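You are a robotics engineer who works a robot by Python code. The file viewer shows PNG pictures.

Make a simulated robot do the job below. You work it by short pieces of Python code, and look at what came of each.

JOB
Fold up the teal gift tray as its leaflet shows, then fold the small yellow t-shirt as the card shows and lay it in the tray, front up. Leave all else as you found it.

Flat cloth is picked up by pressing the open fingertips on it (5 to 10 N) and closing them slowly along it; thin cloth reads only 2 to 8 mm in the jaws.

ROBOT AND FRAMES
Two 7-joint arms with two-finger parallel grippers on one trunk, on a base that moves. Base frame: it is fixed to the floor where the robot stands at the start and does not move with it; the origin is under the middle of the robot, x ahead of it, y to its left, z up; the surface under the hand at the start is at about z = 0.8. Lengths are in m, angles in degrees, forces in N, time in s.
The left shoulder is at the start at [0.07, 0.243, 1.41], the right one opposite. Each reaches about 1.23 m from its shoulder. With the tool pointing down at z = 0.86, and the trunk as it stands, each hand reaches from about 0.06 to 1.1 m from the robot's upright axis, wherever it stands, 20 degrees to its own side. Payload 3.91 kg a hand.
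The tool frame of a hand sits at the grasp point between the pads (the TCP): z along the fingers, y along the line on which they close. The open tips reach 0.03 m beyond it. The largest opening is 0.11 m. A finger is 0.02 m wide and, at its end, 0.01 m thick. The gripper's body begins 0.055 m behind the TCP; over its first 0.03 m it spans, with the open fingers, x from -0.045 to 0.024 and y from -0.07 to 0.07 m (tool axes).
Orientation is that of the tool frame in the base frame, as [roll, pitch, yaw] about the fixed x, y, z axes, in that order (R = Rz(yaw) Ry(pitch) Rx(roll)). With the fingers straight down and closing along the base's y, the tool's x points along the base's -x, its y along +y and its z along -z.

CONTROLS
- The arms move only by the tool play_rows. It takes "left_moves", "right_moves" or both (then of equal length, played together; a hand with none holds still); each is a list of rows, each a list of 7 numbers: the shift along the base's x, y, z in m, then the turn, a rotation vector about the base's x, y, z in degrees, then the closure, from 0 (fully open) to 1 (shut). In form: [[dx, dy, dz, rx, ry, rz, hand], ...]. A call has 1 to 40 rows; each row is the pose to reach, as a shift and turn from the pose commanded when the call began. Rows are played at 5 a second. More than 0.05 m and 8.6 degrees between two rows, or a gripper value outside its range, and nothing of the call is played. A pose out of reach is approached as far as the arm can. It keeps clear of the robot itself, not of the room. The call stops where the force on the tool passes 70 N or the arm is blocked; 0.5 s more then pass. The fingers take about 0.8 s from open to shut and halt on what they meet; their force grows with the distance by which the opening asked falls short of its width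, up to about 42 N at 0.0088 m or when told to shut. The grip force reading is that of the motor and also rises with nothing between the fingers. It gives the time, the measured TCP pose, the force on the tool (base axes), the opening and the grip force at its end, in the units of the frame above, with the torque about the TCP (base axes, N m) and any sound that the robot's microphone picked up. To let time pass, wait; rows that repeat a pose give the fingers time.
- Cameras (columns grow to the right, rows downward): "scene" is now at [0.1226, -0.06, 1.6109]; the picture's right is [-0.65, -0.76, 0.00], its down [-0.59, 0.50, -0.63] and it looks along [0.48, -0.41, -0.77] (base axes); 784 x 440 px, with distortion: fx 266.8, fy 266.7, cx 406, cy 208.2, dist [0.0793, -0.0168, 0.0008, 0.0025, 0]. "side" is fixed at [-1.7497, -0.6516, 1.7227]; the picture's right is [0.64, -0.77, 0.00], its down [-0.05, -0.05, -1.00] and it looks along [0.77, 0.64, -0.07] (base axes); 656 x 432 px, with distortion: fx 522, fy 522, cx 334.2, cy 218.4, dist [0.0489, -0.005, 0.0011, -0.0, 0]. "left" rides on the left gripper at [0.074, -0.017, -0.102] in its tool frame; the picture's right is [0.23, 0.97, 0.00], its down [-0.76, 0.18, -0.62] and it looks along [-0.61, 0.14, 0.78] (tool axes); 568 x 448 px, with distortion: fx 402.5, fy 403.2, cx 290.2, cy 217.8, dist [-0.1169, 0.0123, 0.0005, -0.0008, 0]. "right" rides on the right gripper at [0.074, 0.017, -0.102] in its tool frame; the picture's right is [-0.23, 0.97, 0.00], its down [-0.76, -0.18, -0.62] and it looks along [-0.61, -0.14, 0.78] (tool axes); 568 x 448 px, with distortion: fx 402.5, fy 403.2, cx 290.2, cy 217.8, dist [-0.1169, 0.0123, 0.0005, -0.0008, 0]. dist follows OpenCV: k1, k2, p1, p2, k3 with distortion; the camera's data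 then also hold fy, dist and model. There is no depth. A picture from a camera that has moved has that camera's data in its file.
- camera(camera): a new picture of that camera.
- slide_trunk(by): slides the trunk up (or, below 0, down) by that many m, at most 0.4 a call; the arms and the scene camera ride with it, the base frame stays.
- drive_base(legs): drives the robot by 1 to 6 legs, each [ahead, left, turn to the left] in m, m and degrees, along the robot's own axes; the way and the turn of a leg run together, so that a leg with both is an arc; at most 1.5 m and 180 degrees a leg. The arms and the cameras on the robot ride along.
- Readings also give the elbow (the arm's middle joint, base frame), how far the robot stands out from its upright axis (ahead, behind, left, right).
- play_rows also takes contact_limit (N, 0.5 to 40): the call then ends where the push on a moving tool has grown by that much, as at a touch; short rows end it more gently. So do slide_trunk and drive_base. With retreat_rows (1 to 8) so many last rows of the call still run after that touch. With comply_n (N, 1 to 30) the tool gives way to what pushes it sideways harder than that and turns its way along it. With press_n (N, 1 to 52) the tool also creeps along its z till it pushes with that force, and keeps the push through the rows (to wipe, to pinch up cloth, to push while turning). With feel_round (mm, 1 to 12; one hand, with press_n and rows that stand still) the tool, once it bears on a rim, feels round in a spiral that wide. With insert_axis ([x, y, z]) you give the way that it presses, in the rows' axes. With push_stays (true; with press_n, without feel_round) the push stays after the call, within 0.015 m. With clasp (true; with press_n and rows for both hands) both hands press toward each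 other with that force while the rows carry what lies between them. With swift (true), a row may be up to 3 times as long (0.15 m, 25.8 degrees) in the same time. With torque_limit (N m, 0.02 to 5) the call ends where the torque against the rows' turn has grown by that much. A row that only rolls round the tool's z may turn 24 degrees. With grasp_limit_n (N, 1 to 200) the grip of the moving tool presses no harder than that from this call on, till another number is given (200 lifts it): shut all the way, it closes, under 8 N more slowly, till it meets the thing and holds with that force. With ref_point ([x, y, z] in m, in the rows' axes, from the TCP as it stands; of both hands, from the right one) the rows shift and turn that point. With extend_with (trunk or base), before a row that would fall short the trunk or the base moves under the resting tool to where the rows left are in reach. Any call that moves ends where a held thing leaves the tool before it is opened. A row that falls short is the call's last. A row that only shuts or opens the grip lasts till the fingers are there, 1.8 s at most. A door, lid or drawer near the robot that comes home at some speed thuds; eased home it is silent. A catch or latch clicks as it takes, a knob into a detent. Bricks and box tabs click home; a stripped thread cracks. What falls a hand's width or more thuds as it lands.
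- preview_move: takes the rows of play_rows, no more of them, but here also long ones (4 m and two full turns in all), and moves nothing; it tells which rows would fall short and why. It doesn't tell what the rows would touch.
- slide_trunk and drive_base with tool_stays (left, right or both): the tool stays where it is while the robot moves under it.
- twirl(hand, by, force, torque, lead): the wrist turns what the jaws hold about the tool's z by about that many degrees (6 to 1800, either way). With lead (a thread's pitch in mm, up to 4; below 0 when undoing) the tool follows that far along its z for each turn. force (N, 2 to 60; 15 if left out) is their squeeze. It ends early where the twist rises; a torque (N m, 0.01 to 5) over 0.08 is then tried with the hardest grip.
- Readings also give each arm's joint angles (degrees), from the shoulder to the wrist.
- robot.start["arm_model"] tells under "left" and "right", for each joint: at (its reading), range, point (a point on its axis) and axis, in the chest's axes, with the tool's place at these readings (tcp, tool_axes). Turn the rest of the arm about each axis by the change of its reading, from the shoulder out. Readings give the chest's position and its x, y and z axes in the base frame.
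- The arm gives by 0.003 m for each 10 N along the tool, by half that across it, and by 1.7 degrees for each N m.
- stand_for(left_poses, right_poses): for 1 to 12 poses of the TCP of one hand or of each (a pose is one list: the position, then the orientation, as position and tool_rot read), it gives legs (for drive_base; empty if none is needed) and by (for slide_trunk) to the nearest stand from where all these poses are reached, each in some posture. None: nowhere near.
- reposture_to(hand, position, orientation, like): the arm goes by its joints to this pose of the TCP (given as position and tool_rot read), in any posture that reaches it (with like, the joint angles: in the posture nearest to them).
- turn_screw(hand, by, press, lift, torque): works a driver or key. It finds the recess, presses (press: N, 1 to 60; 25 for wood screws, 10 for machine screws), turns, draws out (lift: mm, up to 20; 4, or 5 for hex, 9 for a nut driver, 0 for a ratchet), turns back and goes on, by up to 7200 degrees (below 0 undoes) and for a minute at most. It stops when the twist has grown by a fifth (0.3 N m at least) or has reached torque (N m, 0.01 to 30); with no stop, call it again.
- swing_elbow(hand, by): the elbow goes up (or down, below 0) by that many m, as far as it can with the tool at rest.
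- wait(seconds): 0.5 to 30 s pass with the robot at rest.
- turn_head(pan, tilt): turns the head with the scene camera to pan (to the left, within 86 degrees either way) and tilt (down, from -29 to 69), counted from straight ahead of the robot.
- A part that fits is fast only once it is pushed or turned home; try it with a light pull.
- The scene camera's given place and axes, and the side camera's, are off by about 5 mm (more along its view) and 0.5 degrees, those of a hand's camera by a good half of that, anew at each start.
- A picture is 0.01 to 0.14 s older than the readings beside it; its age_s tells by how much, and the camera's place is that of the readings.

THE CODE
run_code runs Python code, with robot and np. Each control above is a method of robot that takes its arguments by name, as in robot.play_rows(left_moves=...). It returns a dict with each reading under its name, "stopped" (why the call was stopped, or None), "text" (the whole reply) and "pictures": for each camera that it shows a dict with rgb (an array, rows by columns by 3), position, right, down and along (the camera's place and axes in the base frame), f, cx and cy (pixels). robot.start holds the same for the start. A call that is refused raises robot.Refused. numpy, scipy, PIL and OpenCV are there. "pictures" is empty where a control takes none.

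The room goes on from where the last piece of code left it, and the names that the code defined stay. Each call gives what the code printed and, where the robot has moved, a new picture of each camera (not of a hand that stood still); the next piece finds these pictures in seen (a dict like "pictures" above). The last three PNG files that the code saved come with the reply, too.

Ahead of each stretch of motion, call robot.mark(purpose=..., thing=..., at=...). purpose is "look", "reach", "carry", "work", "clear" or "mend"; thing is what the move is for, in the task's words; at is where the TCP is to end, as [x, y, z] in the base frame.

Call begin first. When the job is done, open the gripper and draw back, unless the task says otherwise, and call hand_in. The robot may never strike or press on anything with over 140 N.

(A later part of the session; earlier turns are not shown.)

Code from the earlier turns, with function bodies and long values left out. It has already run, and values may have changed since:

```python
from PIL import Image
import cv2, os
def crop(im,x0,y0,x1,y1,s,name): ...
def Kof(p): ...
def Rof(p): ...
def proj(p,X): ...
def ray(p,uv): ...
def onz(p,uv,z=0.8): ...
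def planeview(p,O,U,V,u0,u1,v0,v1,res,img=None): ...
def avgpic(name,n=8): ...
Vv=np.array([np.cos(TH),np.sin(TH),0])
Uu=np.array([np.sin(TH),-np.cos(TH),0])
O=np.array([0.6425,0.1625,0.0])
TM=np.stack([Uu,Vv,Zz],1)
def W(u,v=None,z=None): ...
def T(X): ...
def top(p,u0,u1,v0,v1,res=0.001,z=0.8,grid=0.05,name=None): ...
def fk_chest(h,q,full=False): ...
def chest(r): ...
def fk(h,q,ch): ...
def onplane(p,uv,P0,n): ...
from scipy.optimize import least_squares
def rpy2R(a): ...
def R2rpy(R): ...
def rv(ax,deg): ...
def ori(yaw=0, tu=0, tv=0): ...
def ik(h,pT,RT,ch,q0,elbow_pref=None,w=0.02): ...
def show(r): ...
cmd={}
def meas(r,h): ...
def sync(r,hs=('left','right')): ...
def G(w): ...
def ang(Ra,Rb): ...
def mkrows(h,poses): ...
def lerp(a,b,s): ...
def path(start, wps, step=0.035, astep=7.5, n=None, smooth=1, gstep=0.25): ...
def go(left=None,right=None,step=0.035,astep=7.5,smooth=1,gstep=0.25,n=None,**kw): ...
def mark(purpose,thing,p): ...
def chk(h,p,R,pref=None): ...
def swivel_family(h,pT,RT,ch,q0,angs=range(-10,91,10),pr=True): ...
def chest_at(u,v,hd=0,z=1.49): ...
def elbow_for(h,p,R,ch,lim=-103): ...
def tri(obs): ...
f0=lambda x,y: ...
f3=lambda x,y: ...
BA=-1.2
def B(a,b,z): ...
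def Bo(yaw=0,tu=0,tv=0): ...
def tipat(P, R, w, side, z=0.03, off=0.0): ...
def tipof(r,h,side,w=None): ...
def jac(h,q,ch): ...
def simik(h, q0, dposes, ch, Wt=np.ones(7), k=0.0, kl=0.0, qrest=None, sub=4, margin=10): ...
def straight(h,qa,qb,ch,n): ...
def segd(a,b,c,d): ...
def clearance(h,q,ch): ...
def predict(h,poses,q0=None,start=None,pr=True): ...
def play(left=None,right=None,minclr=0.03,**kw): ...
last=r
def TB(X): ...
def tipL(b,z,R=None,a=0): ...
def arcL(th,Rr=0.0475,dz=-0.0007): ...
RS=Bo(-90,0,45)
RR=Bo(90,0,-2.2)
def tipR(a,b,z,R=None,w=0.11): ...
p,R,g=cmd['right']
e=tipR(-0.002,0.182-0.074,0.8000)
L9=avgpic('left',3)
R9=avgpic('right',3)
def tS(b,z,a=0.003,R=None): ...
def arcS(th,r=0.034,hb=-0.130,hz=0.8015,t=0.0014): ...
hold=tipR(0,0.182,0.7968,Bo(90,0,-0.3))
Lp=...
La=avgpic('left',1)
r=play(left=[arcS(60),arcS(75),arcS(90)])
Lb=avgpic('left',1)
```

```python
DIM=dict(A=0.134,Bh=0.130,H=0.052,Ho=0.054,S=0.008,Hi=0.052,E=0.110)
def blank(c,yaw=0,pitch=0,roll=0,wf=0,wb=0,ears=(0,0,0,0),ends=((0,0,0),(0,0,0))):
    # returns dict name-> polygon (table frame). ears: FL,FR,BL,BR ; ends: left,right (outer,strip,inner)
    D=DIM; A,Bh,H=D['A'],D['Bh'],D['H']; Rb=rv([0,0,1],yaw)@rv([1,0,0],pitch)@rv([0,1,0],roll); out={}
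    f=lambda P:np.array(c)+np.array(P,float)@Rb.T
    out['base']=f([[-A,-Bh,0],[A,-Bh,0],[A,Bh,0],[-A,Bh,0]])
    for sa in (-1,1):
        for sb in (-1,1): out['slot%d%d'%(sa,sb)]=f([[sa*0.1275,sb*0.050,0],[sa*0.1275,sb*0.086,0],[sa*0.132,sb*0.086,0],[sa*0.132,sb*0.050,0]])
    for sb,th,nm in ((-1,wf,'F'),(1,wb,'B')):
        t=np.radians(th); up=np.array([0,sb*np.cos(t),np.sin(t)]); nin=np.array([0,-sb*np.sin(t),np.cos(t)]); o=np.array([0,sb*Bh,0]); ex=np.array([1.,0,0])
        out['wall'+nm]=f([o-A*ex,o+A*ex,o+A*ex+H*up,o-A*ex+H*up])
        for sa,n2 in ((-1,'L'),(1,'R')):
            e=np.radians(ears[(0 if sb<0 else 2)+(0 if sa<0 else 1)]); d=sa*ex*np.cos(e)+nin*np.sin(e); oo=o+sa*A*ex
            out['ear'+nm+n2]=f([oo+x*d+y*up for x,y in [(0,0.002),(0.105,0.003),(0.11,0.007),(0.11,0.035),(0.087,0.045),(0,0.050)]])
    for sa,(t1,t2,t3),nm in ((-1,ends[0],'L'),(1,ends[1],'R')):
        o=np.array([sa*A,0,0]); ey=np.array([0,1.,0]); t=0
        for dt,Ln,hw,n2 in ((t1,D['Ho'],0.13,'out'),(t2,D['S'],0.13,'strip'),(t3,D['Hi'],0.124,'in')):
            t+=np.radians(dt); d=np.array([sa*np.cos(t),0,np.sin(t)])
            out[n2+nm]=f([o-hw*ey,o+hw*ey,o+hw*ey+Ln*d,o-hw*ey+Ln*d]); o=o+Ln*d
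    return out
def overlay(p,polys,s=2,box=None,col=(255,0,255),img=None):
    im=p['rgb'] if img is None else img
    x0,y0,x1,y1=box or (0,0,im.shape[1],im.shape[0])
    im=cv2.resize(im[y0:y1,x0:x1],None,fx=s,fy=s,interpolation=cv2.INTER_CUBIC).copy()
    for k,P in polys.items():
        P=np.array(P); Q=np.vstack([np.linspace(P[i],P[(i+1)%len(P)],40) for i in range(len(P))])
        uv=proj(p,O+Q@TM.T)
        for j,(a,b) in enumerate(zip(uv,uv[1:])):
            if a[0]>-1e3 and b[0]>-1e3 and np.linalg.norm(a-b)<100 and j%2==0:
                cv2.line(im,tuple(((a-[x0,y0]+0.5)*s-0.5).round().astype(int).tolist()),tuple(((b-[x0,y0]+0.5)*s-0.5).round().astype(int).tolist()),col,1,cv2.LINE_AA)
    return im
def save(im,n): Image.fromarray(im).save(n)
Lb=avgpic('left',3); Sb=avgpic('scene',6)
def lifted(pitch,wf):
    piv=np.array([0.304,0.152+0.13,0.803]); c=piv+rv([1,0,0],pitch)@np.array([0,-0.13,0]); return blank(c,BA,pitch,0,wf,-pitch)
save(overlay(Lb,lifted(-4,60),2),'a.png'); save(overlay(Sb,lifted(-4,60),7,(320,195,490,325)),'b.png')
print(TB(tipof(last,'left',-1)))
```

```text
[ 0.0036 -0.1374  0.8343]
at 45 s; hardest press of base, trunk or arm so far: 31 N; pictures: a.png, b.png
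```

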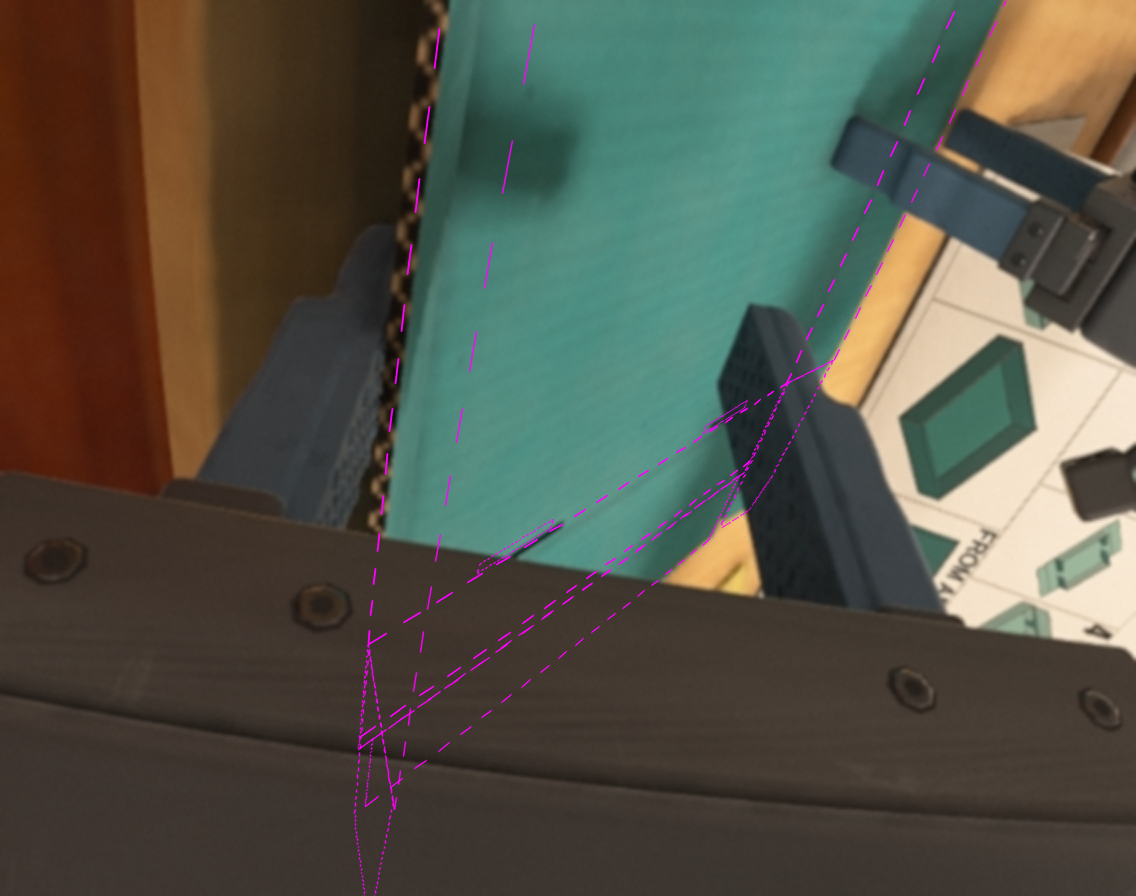

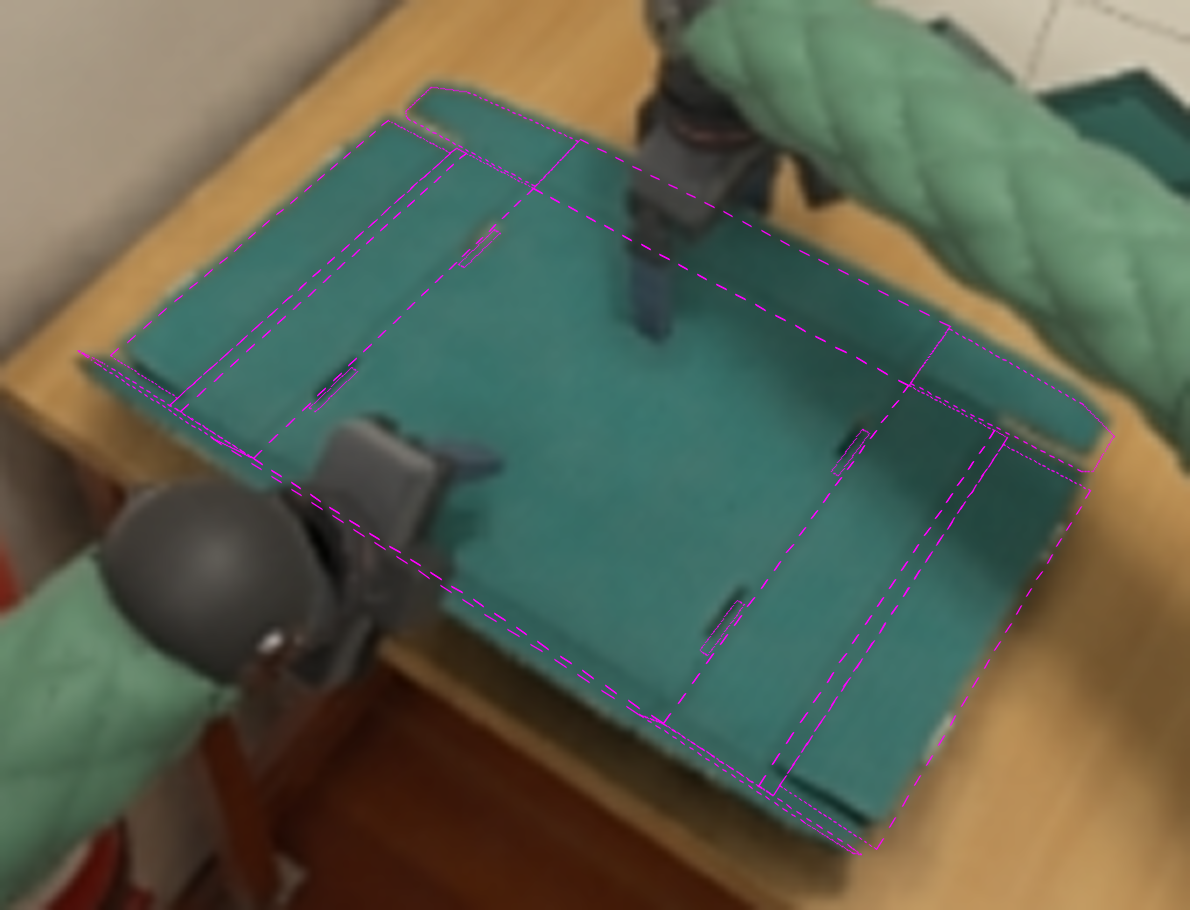

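```python
def fixS(p):
    q=dict(p); q['position']=np.array(p['position'])+0.005*Uu-0.001*Vv; return q
S=fixS(Sb)
sc=lambda x,y:(320+(x+0.5)/7-0.5,195+(y+0.5)/7-0.5)
lc=lambda x,y:((x+0.5)/2-0.5,(y+0.5)/2-0.5)
def mdl(x): return blank([x[0],x[1],x[2]],x[3],x[4],x[5],x[6],-x[4])
def pj(p,P): return proj(p,O+np.atleast_2d(P)@TM.T)
def dline(p,A,Bq,uv):
    q=pj(p,np.linspace(A,Bq,400)); return np.min(np.linalg.norm(q-np.array(uv),axis=1))
def res(x):
    m=mdl(x); e=[]
    for k,uv in [('slot1-1',(727,615)),('slot11',(850,448)),('slot-1-1',(335,380)),('slot-11',(480,243))]: e+=list(pj(S,m[k].mean(0))[0]-sc(*uv))
    e+=list(pj(S,m['inR'][3])[0]-sc(872,822))+list(pj(S,m['inR'][2])[0]-sc(1085,480))
    e+=[dline(S,m['wallF'][2],m['wallF'][3],sc(600,705)),dline(S,m['wallF'][0],m['wallF'][1],sc(600,660))]
    e+=[0.5*dline(Lb,m['wallF'][2],m['wallF'][3],lc(*uv)) for uv in [(448,20),(388,520)]]
    e+=[0.5*dline(Lb,m['wallF'][0],m['wallF'][1],lc(*uv)) for uv in [(472,50),(415,420)]]
    e+=list(0.5*(pj(Lb,m['slot1-1'][[0,3]].mean(0))[0]-lc(560,524)))
    e+=[0.5*dline(Lb,m['wallB'][2],m['wallB'][3],lc(*uv)) for uv in [(1000,5),(860,310)]]
    return np.array(e)
s=least_squares(res,[0.304,0.152,0.815,BA,-4,0,45],x_scale=[.001,.001,.001,.3,.3,.3,3],diff_step=None,method='trf',jac='3-point')
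print(s.x,res(s.x).round(1)); m=mdl(s.x); print(TB(m['wallF'][:2].mean(0)),TB(m['wallF'][2:].mean(0)),TB(m['wallB'][:2].mean(0)))
save(overlay(Lb,m,2),'a.png'); save(overlay(S,m,7,(320,195,490,325)),'b.png')
```

```text
[ 0.3057  0.1577  0.8117 -1.3508 -5.1103 -0.399  42.274 ] [-0.6 -0.4  0.  -0.8  0.2 -0.3  0.2 -0.2  0.6  1.1  0.5  0.2  0.6  0.6  0.3  0.3  0.6  0.4  1.1 -0.2  0.1  0.5]
[ 0.0012 -0.1238  0.8233] [ 0.0009 -0.159   0.8616] [0.0019 0.1352 0.8002]
at 45 s; hardest press of base, trunk or arm so far: 31 N; pictures: a.png, b.png
```

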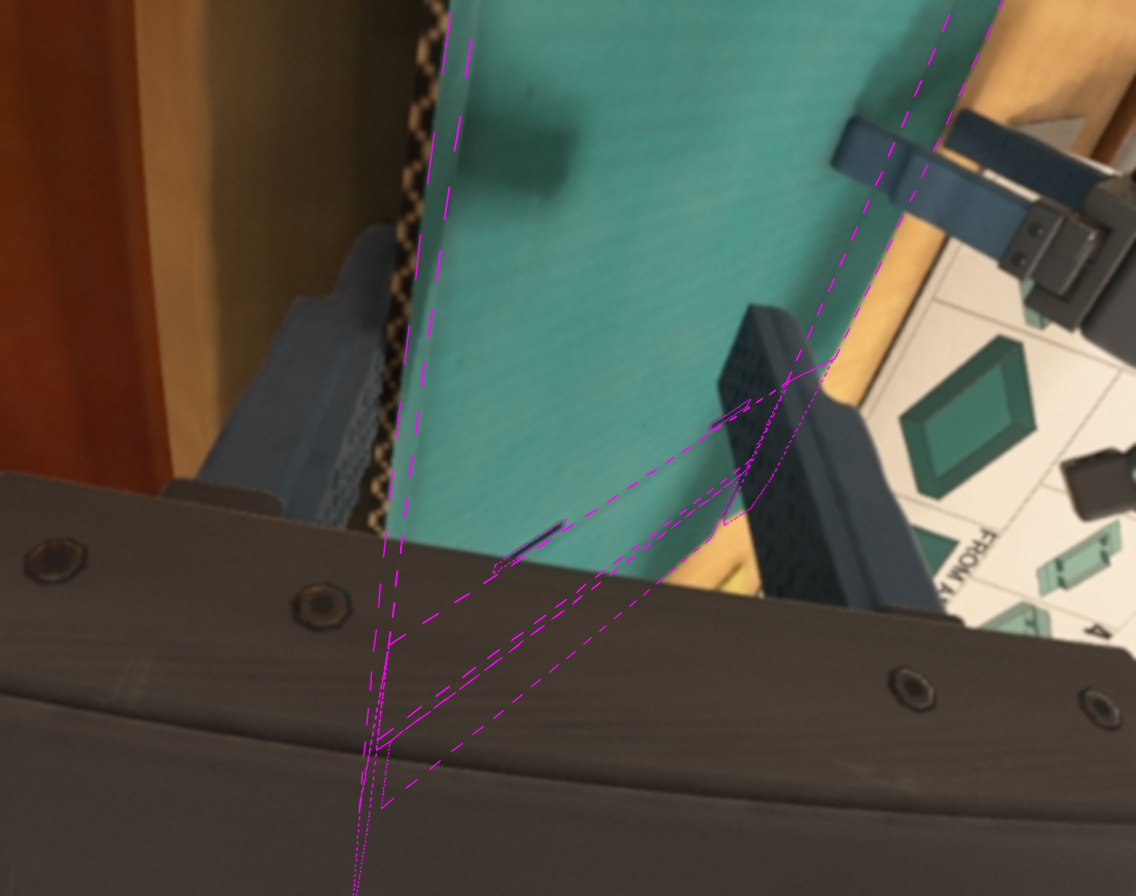

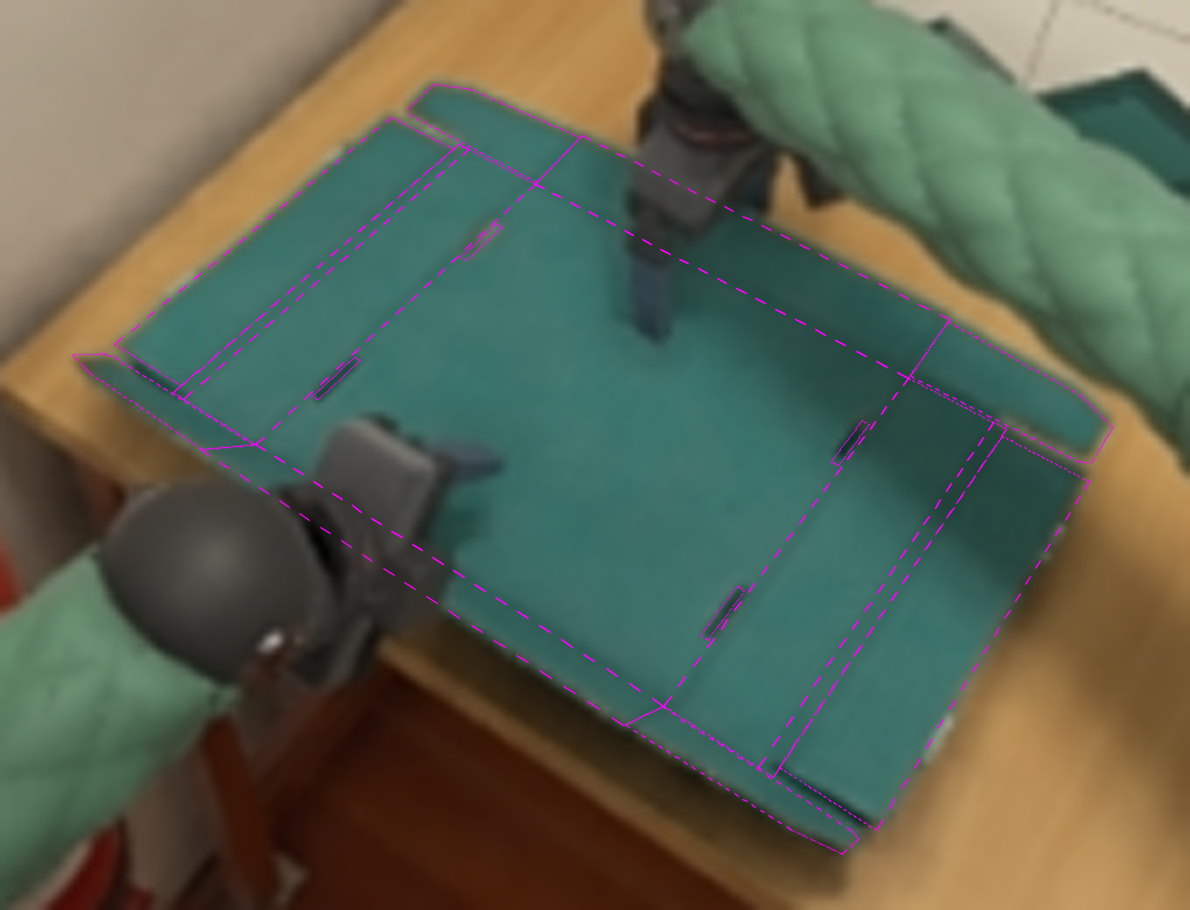

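```python
def rollpose(s):
    tv=45-45*s; a=np.radians(39.4+45*s); k=min(1,s*1.5)
    cb=-0.124+(-0.127+0.124)*k+0.006-0.002*s; cz=0.823+(0.8028-0.823)*k+0.001*(1-s)
    return tS(cb-0.0173*np.cos(a),cz+0.0173*np.sin(a),R=Bo(-90,0,tv))
mark('work','teal gift tray',rollpose(1)[0])
r=play(left=[rollpose(s) for s in np.linspace(0,1,9)[1:]])
print(TB(tipof(r,'left',-1)))
```

```text
pred left min clr 0.106 lever at [ 0.21 -0.44  1.01] end el [ 0.21 -0.44  1.01] [ 21.  23. -42.  97.  31. -98. -77.]
stopped: None | t 47.0
left T [0.3049 0.0548 0.8494] z [-0.01 -0.   -1.  ] y [ 0.02  1.   -0.  ] F [-1.  -6.7 -1.4] M [-0.04 -0.03 -0.03] w 0.0597 g 3.3 el [ 0.21 -0.44  1.02] q [ 20  24 -42  98  30 -97 -78]
right T [0.3058 0.2813 0.8331] z [-0.01 -0.01 -1.  ] y [-0.02 -1.    0.01] F [-1.7  7.9 11.4] M [-0.17 -0.   -0.02] w 0.1094 g 0.0 el [0.76 0.08 1.12] q [ 46   9 -60  59  43 -82 -19]
  > left joints allow a turn about the tool's z of: [110.0, -140.0]
  > hardest press of base, trunk or arm so far: 31 N
  > stops so far: 2
[ 0.0028 -0.1271  0.8195]
at 47 s; hardest press of base, trunk or arm so far: 31 N; pictures: scene, right, left, side
```

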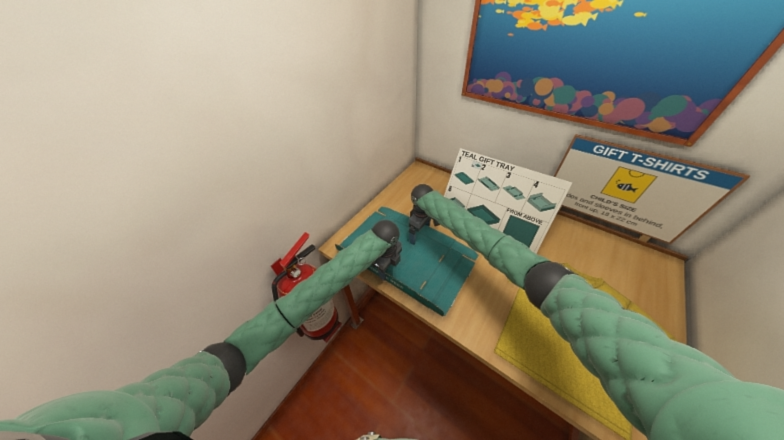

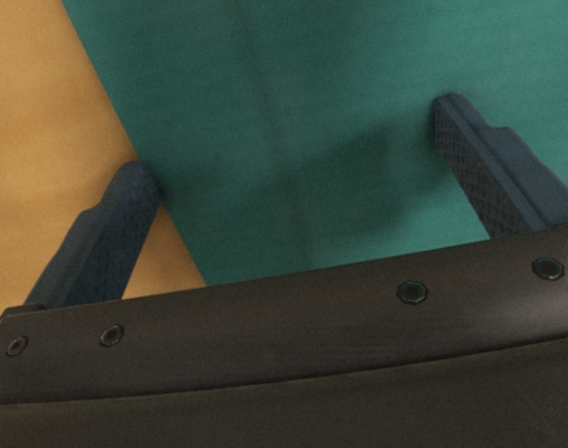

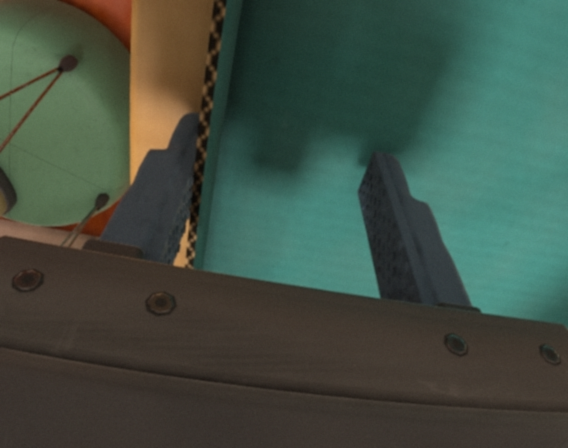

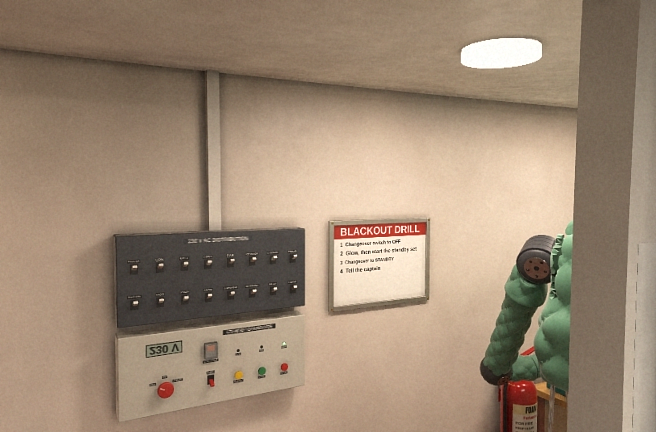

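```python
RV=Bo(-90,0,0)
r=play(left=[tS(-0.133,0.8195,R=RV),tS(-0.140,0.820,R=RV)])
r=play(left=[tS(-0.150,0.823,R=Bo(-90,0,3)),tS(-0.158,0.832,R=Bo(-90,0,8))])
print(TB(tipof(r,'left',-1)))
Lc=avgpic('left',3); Sc=fixS(avgpic('scene',6))
m=blank([0.3045,0.152,0.803],BA,0,0,65,0)
save(overlay(Lc,m,2),'a.png'); save(overlay(Sc,m,7,(320,195,490,325)),'b.png')
```

```text
pred left min clr 0.106 lever at [ 0.2  -0.45  1.01] end el [ 0.2  -0.46  1.01] [ 19.  25. -42.  99.  30. -97. -77.]
stopped: None | t 47.8
left T [0.3057 0.0411 0.8501] z [-0.01  0.   -1.  ] y [0.02 1.   0.  ] F [-0.2 -2.4 -1.3] M [ 0.03 -0.01  0.  ] w 0.0592 g 1.5 el [ 0.21 -0.45  1.02] q [ 19  24 -42  99  30 -97 -77]
right T [0.3059 0.2807 0.833 ] z [-0.01 -0.   -1.  ] y [-0.02 -1.    0.  ] F [-0.8  5.4 11.1] M [ 0.01 -0.05  0.04] w 0.1094 g 0.1 el [0.76 0.08 1.12] q [ 46   9 -60  60  43 -82 -19]
  > left joints allow a turn about the tool's z of: [110.0, -150.0]
  > hardest press of base, trunk or arm so far: 31 N
  > stops so far: 2
  pred left min clr 0.110 lever at [ 0.2  -0.48  1.01] end el [ 0.19 -0.5   1.01] [ 15.  28. -40. 106.  29. -90. -76.]
stopped: None | t 48.6
left T [0.305  0.0179 0.867 ] z [-0.    0.14 -0.99] y [0.02 0.99 0.14] F [-0.4 -1.7  1. ] M [-0.12 -0.07  0.01] w 0.059 g 1.0 el [ 0.2  -0.5   1.02] q [ 15  28 -40 106  29 -90 -76]
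right T [0.3059 0.2797 0.8328] z [-0.01  0.   -1.  ] y [-0.02 -1.    0.  ] F [-1.   3.5 10.7] M [ 0.02 -0.05  0.04] w 0.1099 g 0.0 el [0.76 0.08 1.12] q [ 46   9 -60  60  43 -82 -19]
  > left joints allow a turn about the tool's z of: [150.0, -140.0]
  > hardest press of base, trunk or arm so far: 31 N
  > stops so far: 2
[ 0.0036 -0.1589  0.8331]
at 49 s; hardest press of base, trunk or arm so far: 31 N; pictures: scene, left, side, a.png, b.png
```

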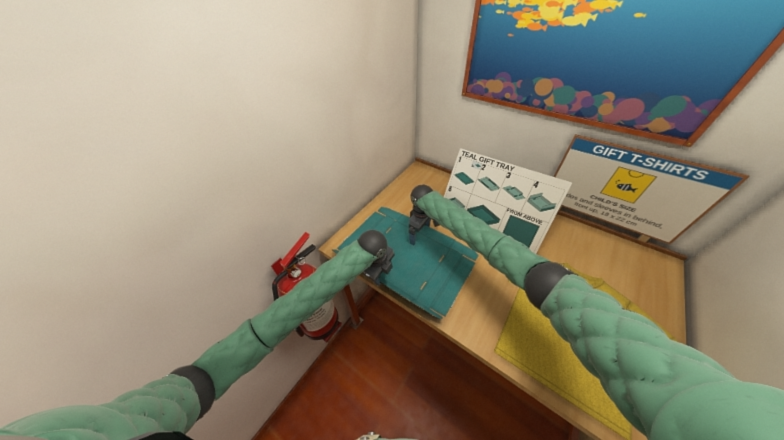

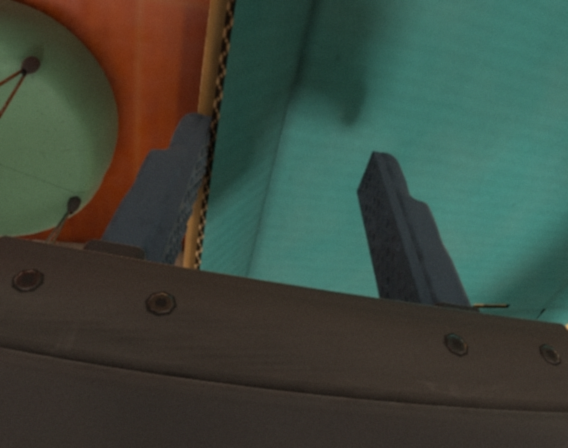

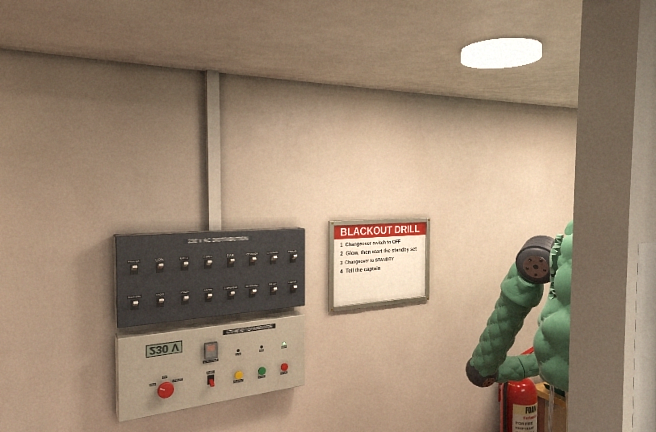

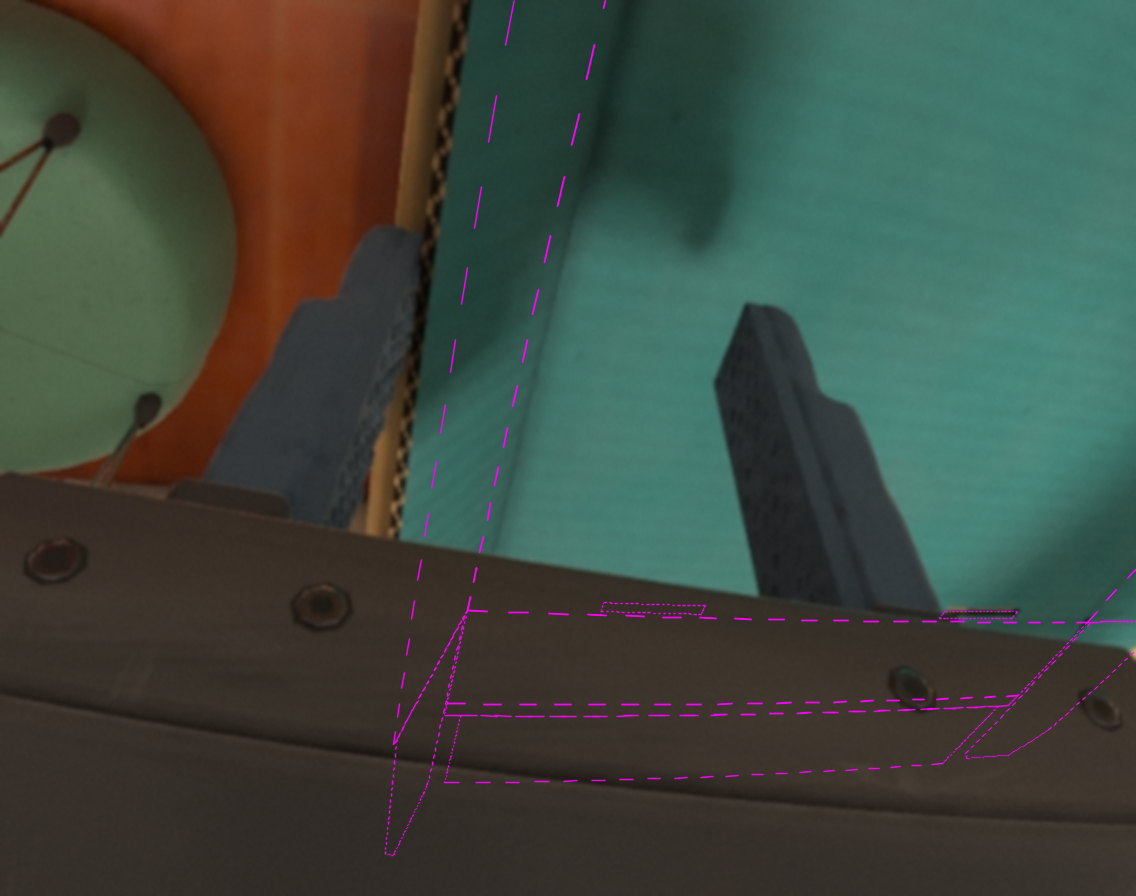

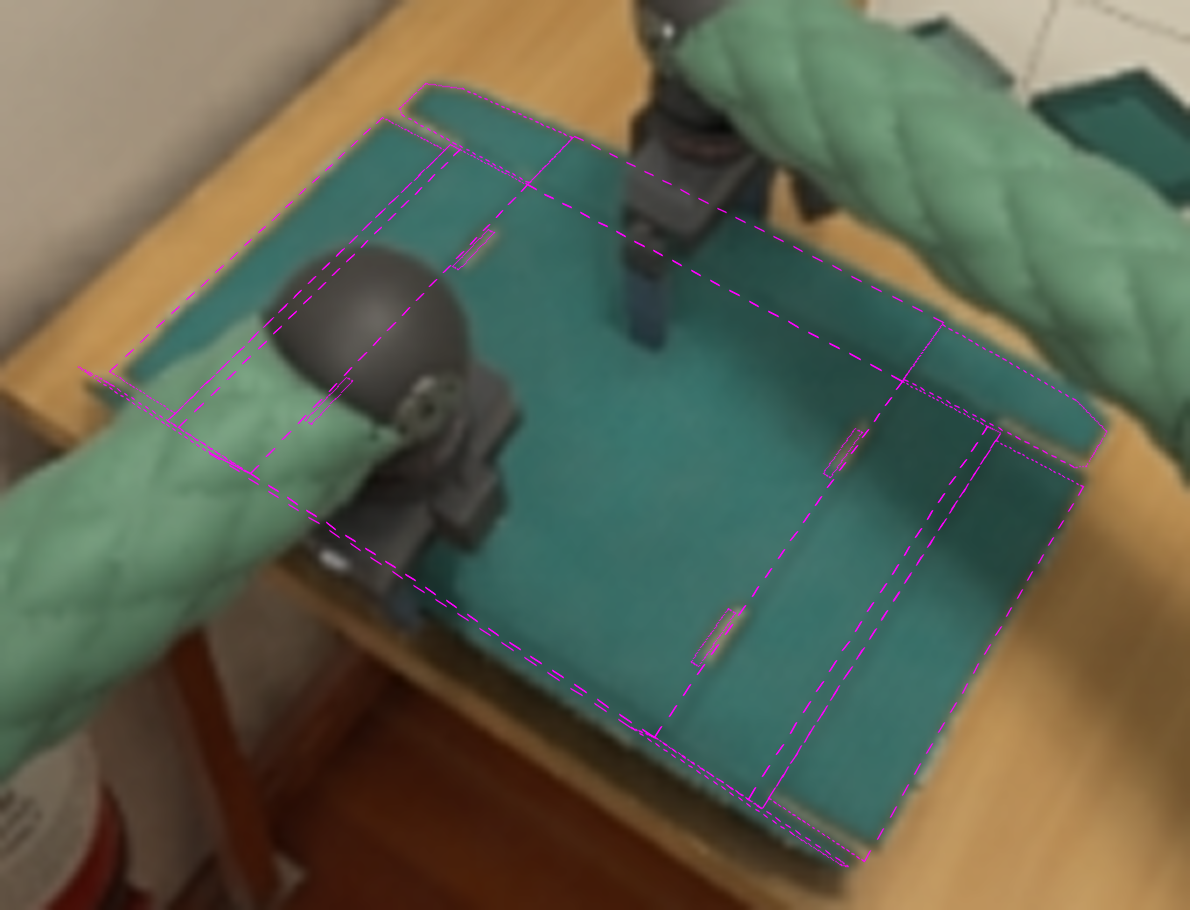

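```python
def arcW(th,tv,r=0.043,hb=-0.128,hz=0.8015,t=0.0015,push=0.003):
    x=np.radians(th); return tS(hb-r*np.cos(x)-(t-push)*np.sin(x),hz+r*np.sin(x)-(t-push*0.6)*np.cos(x),R=Bo(-90,0,tv))
mark('work','teal gift tray',arcW(140,15)[0])
r=play(left=[arcW(th,10+5*(th-60)/80) for th in (60,72,85,98,110,120)])
r=play(left=[arcW(th,15) for th in (130,140,140,140)])
print(TB(tipof(r,'left',-1)))
```

```text
pred left min clr 0.113 lever at [ 0.2  -0.48  1.01] end el [ 0.2  -0.48  1.01] [ 18.  25. -40. 103.  27. -86. -77.]
stopped: None | t 50.3
left T [0.3053 0.0674 0.8756] z [ 0.    0.23 -0.97] y [0.02 0.97 0.23] F [ 1.5 -4.7  3.3] M [-0.28 -0.12  0.  ] w 0.0594 g 2.2 el [ 0.21 -0.47  1.01] q [ 18  25 -40 103  28 -87 -77]
right T [0.3059 0.2798 0.8328] z [-0.01 -0.   -1.  ] y [-0.02 -1.    0.  ] F [-0.6  2.9 11.7] M [ 0.04 -0.06 -0.02] w 0.1099 g 0.1 el [0.76 0.08 1.12] q [ 46   9 -60  60  43 -82 -19]
  > left joints allow a turn about the tool's z of: [160.0, -130.0]
  > hardest press of base, trunk or arm so far: 31 N
  > stops so far: 2
  pred left min clr 0.111 lever at [ 0.21 -0.47  1.01] end el [ 0.21 -0.47  1.01] [ 18.  25. -40. 101.  27. -84. -78.]
stopped: None | t 51.2
left T [0.3056 0.0773 0.8683] z [-0.    0.25 -0.97] y [0.02 0.97 0.25] F [-1.1 -4.2  7.4] M [-0.34 -0.08 -0.03] w 0.0592 g 0.8 el [ 0.21 -0.46  1.01] q [ 18  24 -40 102  27 -85 -78]
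right T [0.3059 0.2798 0.8328] z [-0.01  0.   -1.  ] y [-0.02 -1.    0.  ] F [-0.4  3.3 11.4] M [ 0.06 -0.07  0.02] w 0.1099 g 0.0 el [0.76 0.08 1.12] q [ 46   9 -60  59  43 -82 -19]
  > left joints allow a turn about the tool's z of: [160.0, -130.0]
  > hardest press of base, trunk or arm so far: 31 N
  > stops so far: 2
[ 0.0031 -0.0959  0.8319]
at 51 s; hardest press of base, trunk or arm so far: 31 N; pictures: scene, left, side
```

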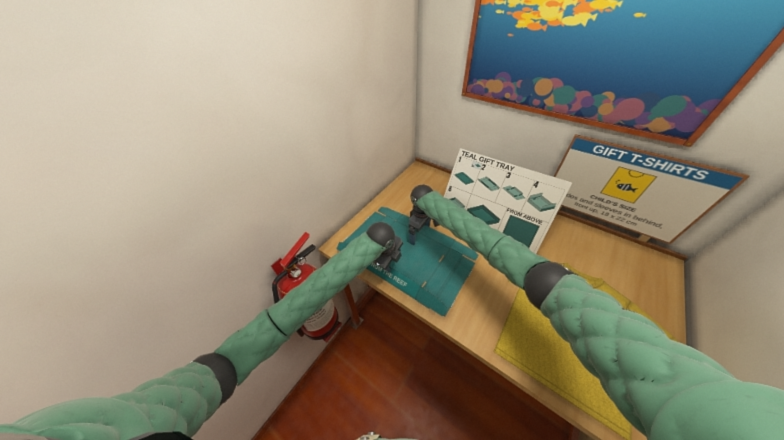

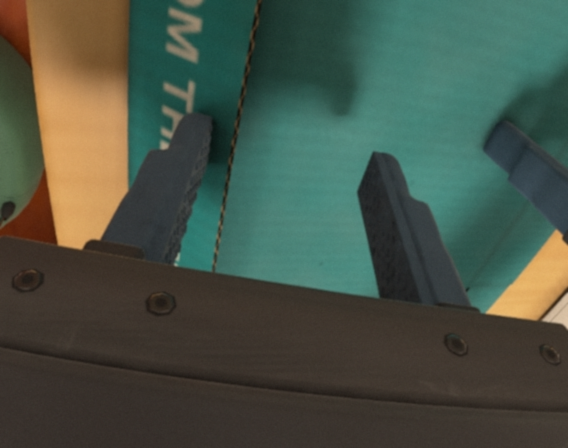

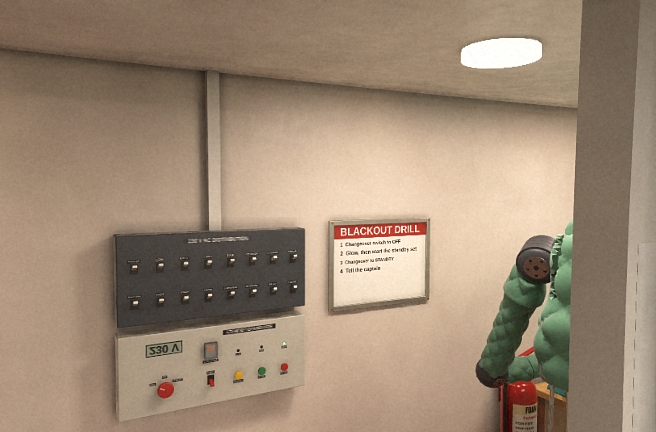

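```python
Ld=avgpic('left',2)
r=play(left=[arcW(th,15,push=0) for th in (128,114,100)])
r=play(left=[arcW(th,15,push=0) for th in (88,76)])
print(TB(tipof(r,'left',-1)))
Lc=avgpic('left',3); Sc=fixS(avgpic('scene',6))
DIM['Bh']=0.128; DIM['H']=0.053
m=blank([0.3055,0.152,0.8015],BA,0,0,85,0)
save(overlay(Lc,m,2),'a.png'); save(overlay(Sc,m,7,(320,195,490,325)),'b.png')
save(overlay(Ld,blank([0.3055,0.152,0.8015],BA,0,0,140,0),2),'c.png')
```

```text
pred left min clr 0.114 lever at [ 0.2  -0.47  1.01] end el [ 0.2  -0.49  1.01] [ 16.  27. -39. 106.  27. -86. -77.]
stopped: None | t 52.3
left T [0.3052 0.0508 0.8815] z [-0.    0.25 -0.97] y [0.02 0.97 0.25] F [-0.7 -1.7  0.3] M [-0.14 -0.03 -0.03] w 0.059 g 1.0 el [ 0.2  -0.49  1.01] q [ 16  27 -40 106  27 -86 -76]
right T [0.3059 0.2798 0.8328] z [-0.01 -0.   -1.  ] y [-0.02 -1.    0.  ] F [-0.   2.2 11.7] M [ 0.04 -0.08 -0.01] w 0.1099 g 0.1 el [0.76 0.08 1.12] q [ 46   9 -60  60  43 -82 -19]
  > left joints allow a turn about the tool's z of: [160.0, -130.0]
  > hardest press of base, trunk or arm so far: 31 N
  > stops so far: 2
  pred left min clr 0.118 lever at [ 0.2  -0.5   1.01] end el [ 0.19 -0.51  1.01] [ 15.  28. -39. 108.  27. -85. -76.]
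stopped: None | t 53.1
left T [0.3046 0.0329 0.8798] z [-0.    0.26 -0.97] y [0.02 0.97 0.26] F [-0.6 -0.2  0.4] M [-0.05 -0.05 -0.03] w 0.0589 g 0.7 el [ 0.2  -0.51  1.02] q [ 15  28 -40 108  27 -85 -76]
right T [0.3059 0.2798 0.8328] z [-0.01 -0.   -1.  ] y [-0.02 -1.    0.  ] F [-0.4  2.5 11.3] M [ 0.04 -0.07 -0.02] w 0.1099 g 0.0 el [0.76 0.08 1.12] q [ 46   9 -60  60  43 -82 -19]
  > left joints allow a turn about the tool's z of: [160.0, -130.0]
  > hardest press of base, trunk or arm so far: 31 N
  > stops so far: 2
[ 0.003  -0.1398  0.8433]
at 53 s; hardest press of base, trunk or arm so far: 31 N; pictures: scene, left, side, a.png, b.png, c.png
```

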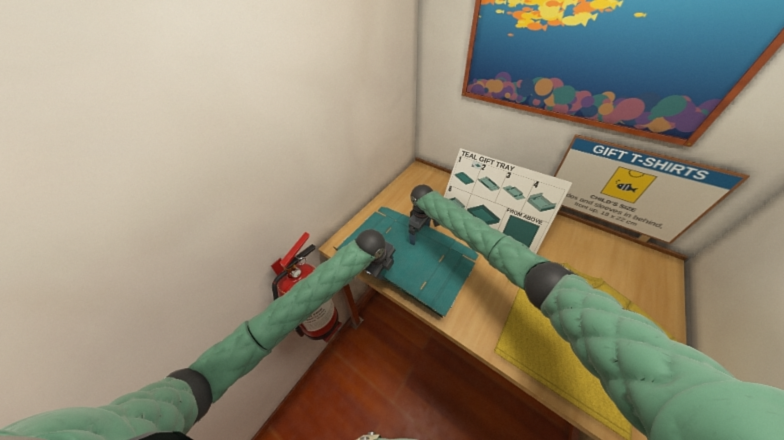

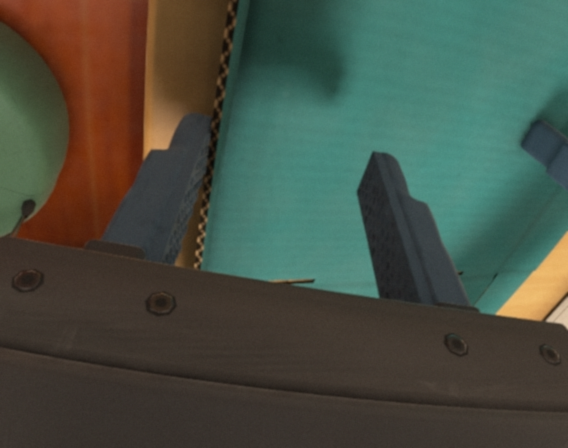

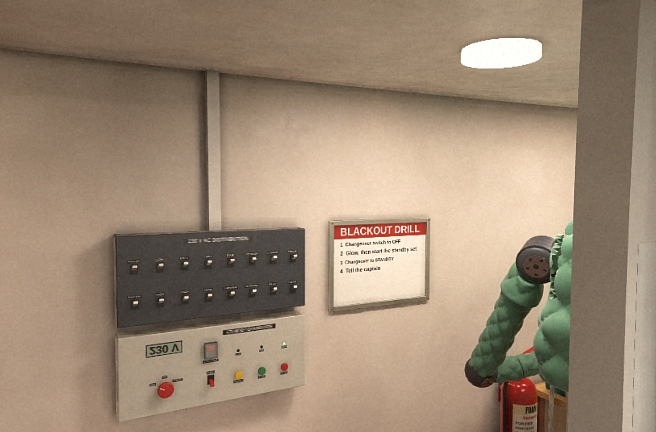

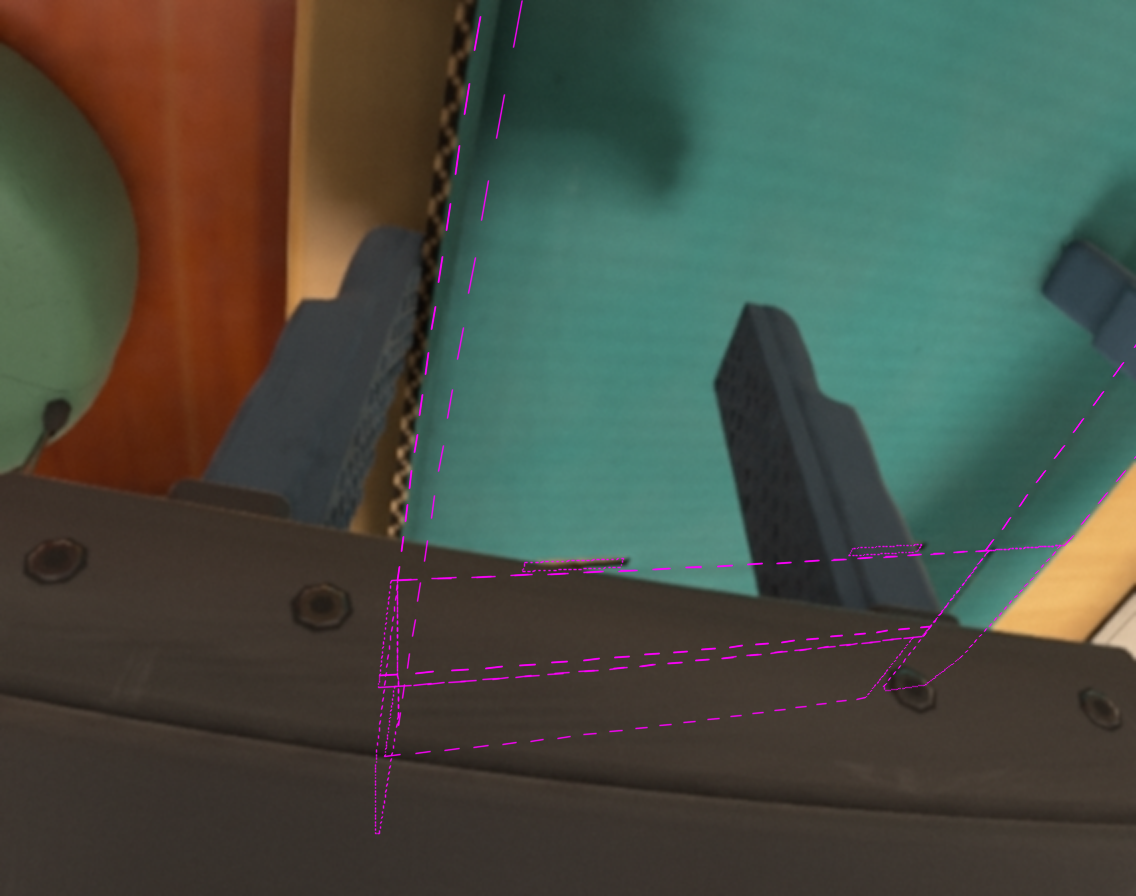

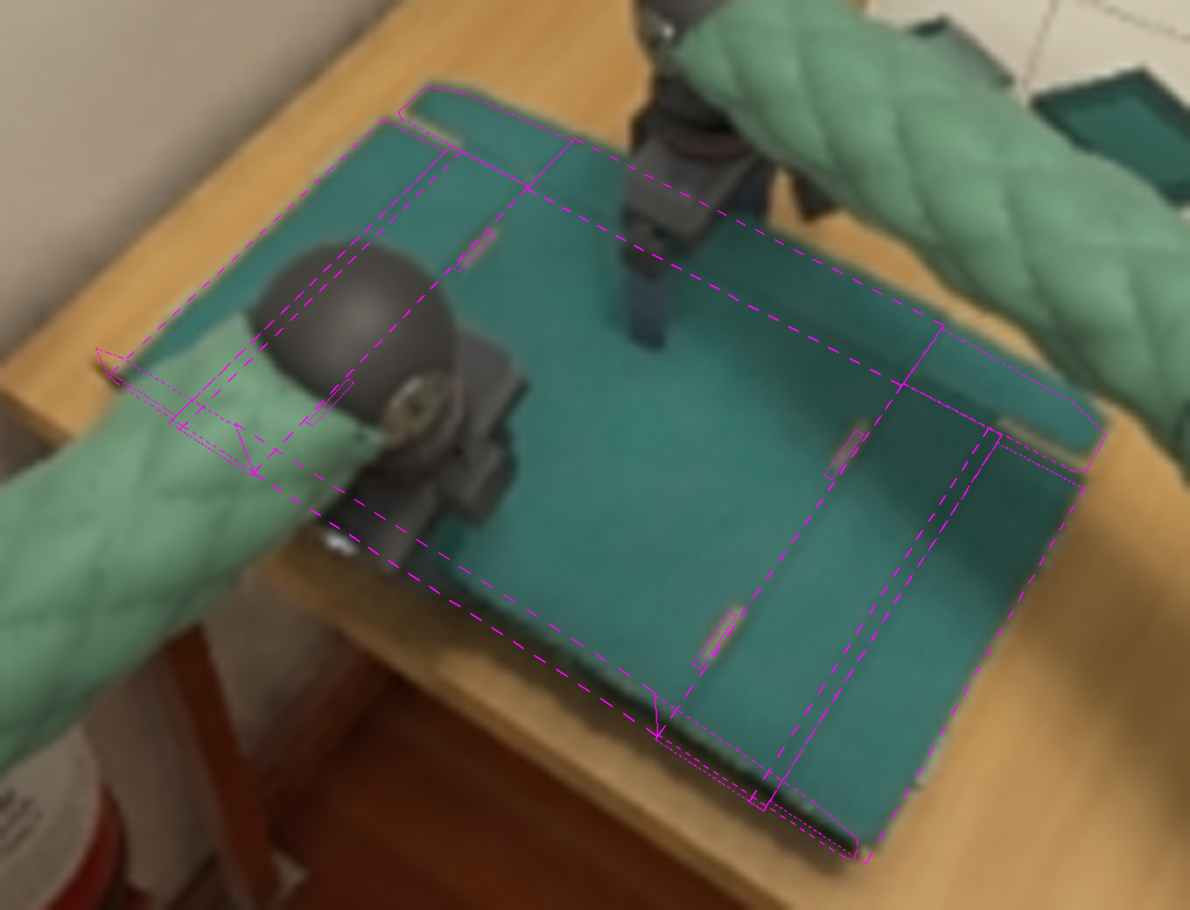

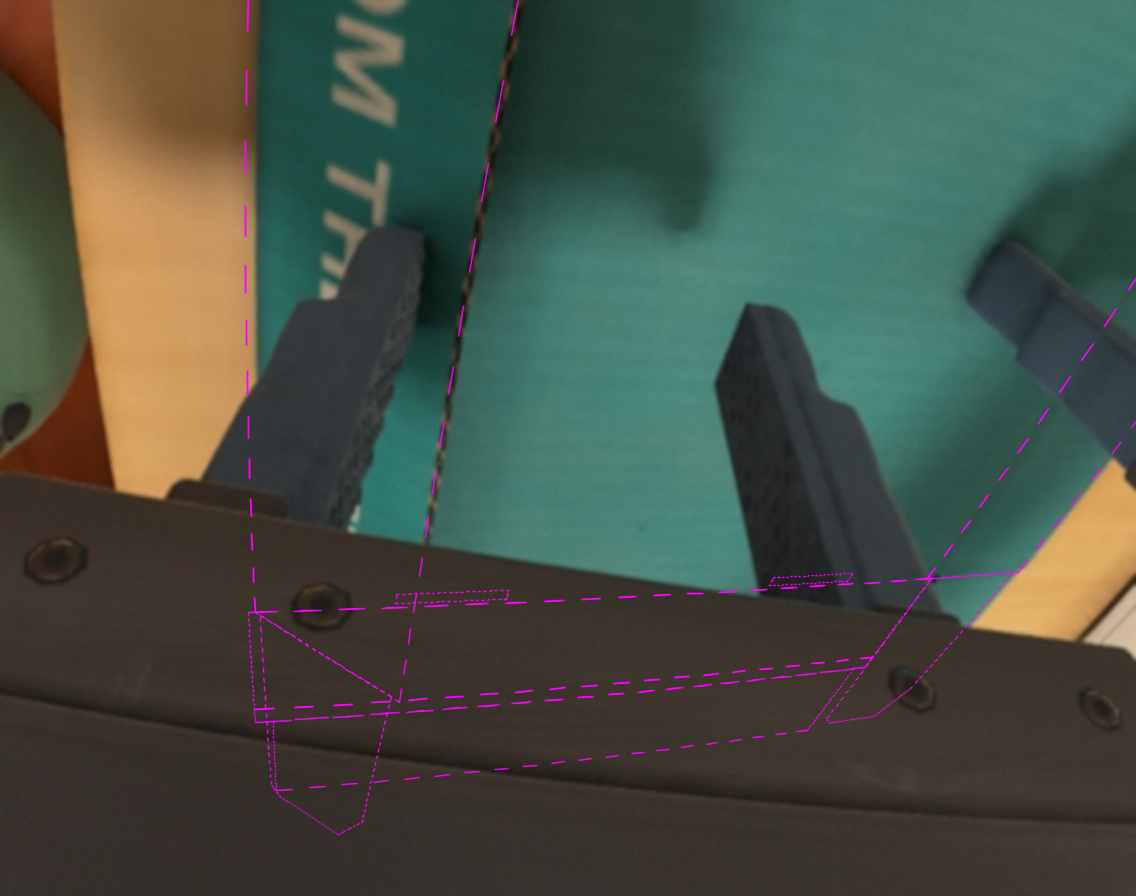

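```python
def arcW(th,tv,r=0.041,hb=-0.126,hz=0.803,t=0.003,push=0.003):
    x=np.radians(th); return tS(hb-r*np.cos(x)-(t-push)*np.sin(x),hz+r*np.sin(x)-(t-push*0.8)*np.cos(x),R=Bo(-90,0,tv))
mark('work','teal gift tray',arcW(170,8)[0])
r=play(left=[arcW(th,15-7*(th-90)/80) for th in (90,108,126,142,155,164,170,170,170,170)])
print(TB(tipof(r,'left',-1))); Ld=avgpic('left',2)
r=play(left=[arcW(th,8,push=0) for th in (155,135,115,98,84,72)])
print(TB(tipof(r,'left',-1)))
Lc=avgpic('left',3); Sc=fixS(avgpic('scene',6))
DIM['Bh']=0.126; DIM['H']=0.055
m=blank([0.3055,0.152,0.803],BA,0,0,85,0)
save(overlay(Lc,m,2),'a.png'); save(overlay(Sc,m,7,(320,195,490,325)),'b.png')
save(overlay(Ld,blank([0.3055,0.152,0.803],BA,0,0,170,0),2),'c.png')
```

```text
pred left min clr 0.106 lever at [ 0.21 -0.44  1.01] end el [ 0.21 -0.44  1.01] [ 21.  22. -42.  96.  28. -89. -78.]
stopped: None | t 55.6
left T [0.3056 0.0911 0.8509] z [ 0.    0.12 -0.99] y [0.02 0.99 0.12] F [ 0.3 -5.1 14.8] M [-0.61 -0.01 -0.03] w 0.0594 g 1.5 el [ 0.22 -0.43  1.02] q [ 21  22 -42  96  29 -90 -79]
right T [0.306  0.2792 0.8327] z [-0. -0. -1.] y [-0.02 -1.    0.  ] F [ 1.1 -1.  12.8] M [ 0.06 -0.07  0.  ] w 0.1098 g 0.1 el [0.76 0.08 1.12] q [ 46   9 -60  59  43 -82 -19]
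  > left joints allow a turn about the tool's z of: [120.0, -130.0]
  > hardest press of base, trunk or arm so far: 31 N
  > stops so far: 2
[ 0.0028 -0.0868  0.8176]
  pred left min clr 0.107 lever at [ 0.21 -0.43  1.02] end el [ 0.19 -0.48  1.02] [ 18.  27. -40. 105.  30. -93. -77.]
stopped: None | t 57.4
left T [0.3043 0.036  0.8755] z [ 0.    0.14 -0.99] y [0.02 0.99 0.14] F [-0.3  0.3  0.3] M [-0.04 -0.05 -0.01] w 0.0589 g 0.1 el [ 0.2  -0.48  1.02] q [ 17  27 -40 105  29 -92 -77]
right T [0.306  0.2792 0.8328] z [-0. -0. -1.] y [-0.02 -1.    0.  ] F [ 0.8  0.4 11.7] M [ 0.03 -0.07 -0.04] w 0.1098 g 0.1 el [0.76 0.08 1.12] q [ 46   9 -60  60  43 -82 -19]
  > left joints allow a turn about the tool's z of: [120.0, -140.0]
  > hardest press of base, trunk or arm so far: 31 N
  > stops so far: 2
[ 0.0027 -0.1409  0.8416]
at 57 s; hardest press of base, trunk or arm so far: 31 N; pictures: scene, left, side, a.png, b.png, c.png
```

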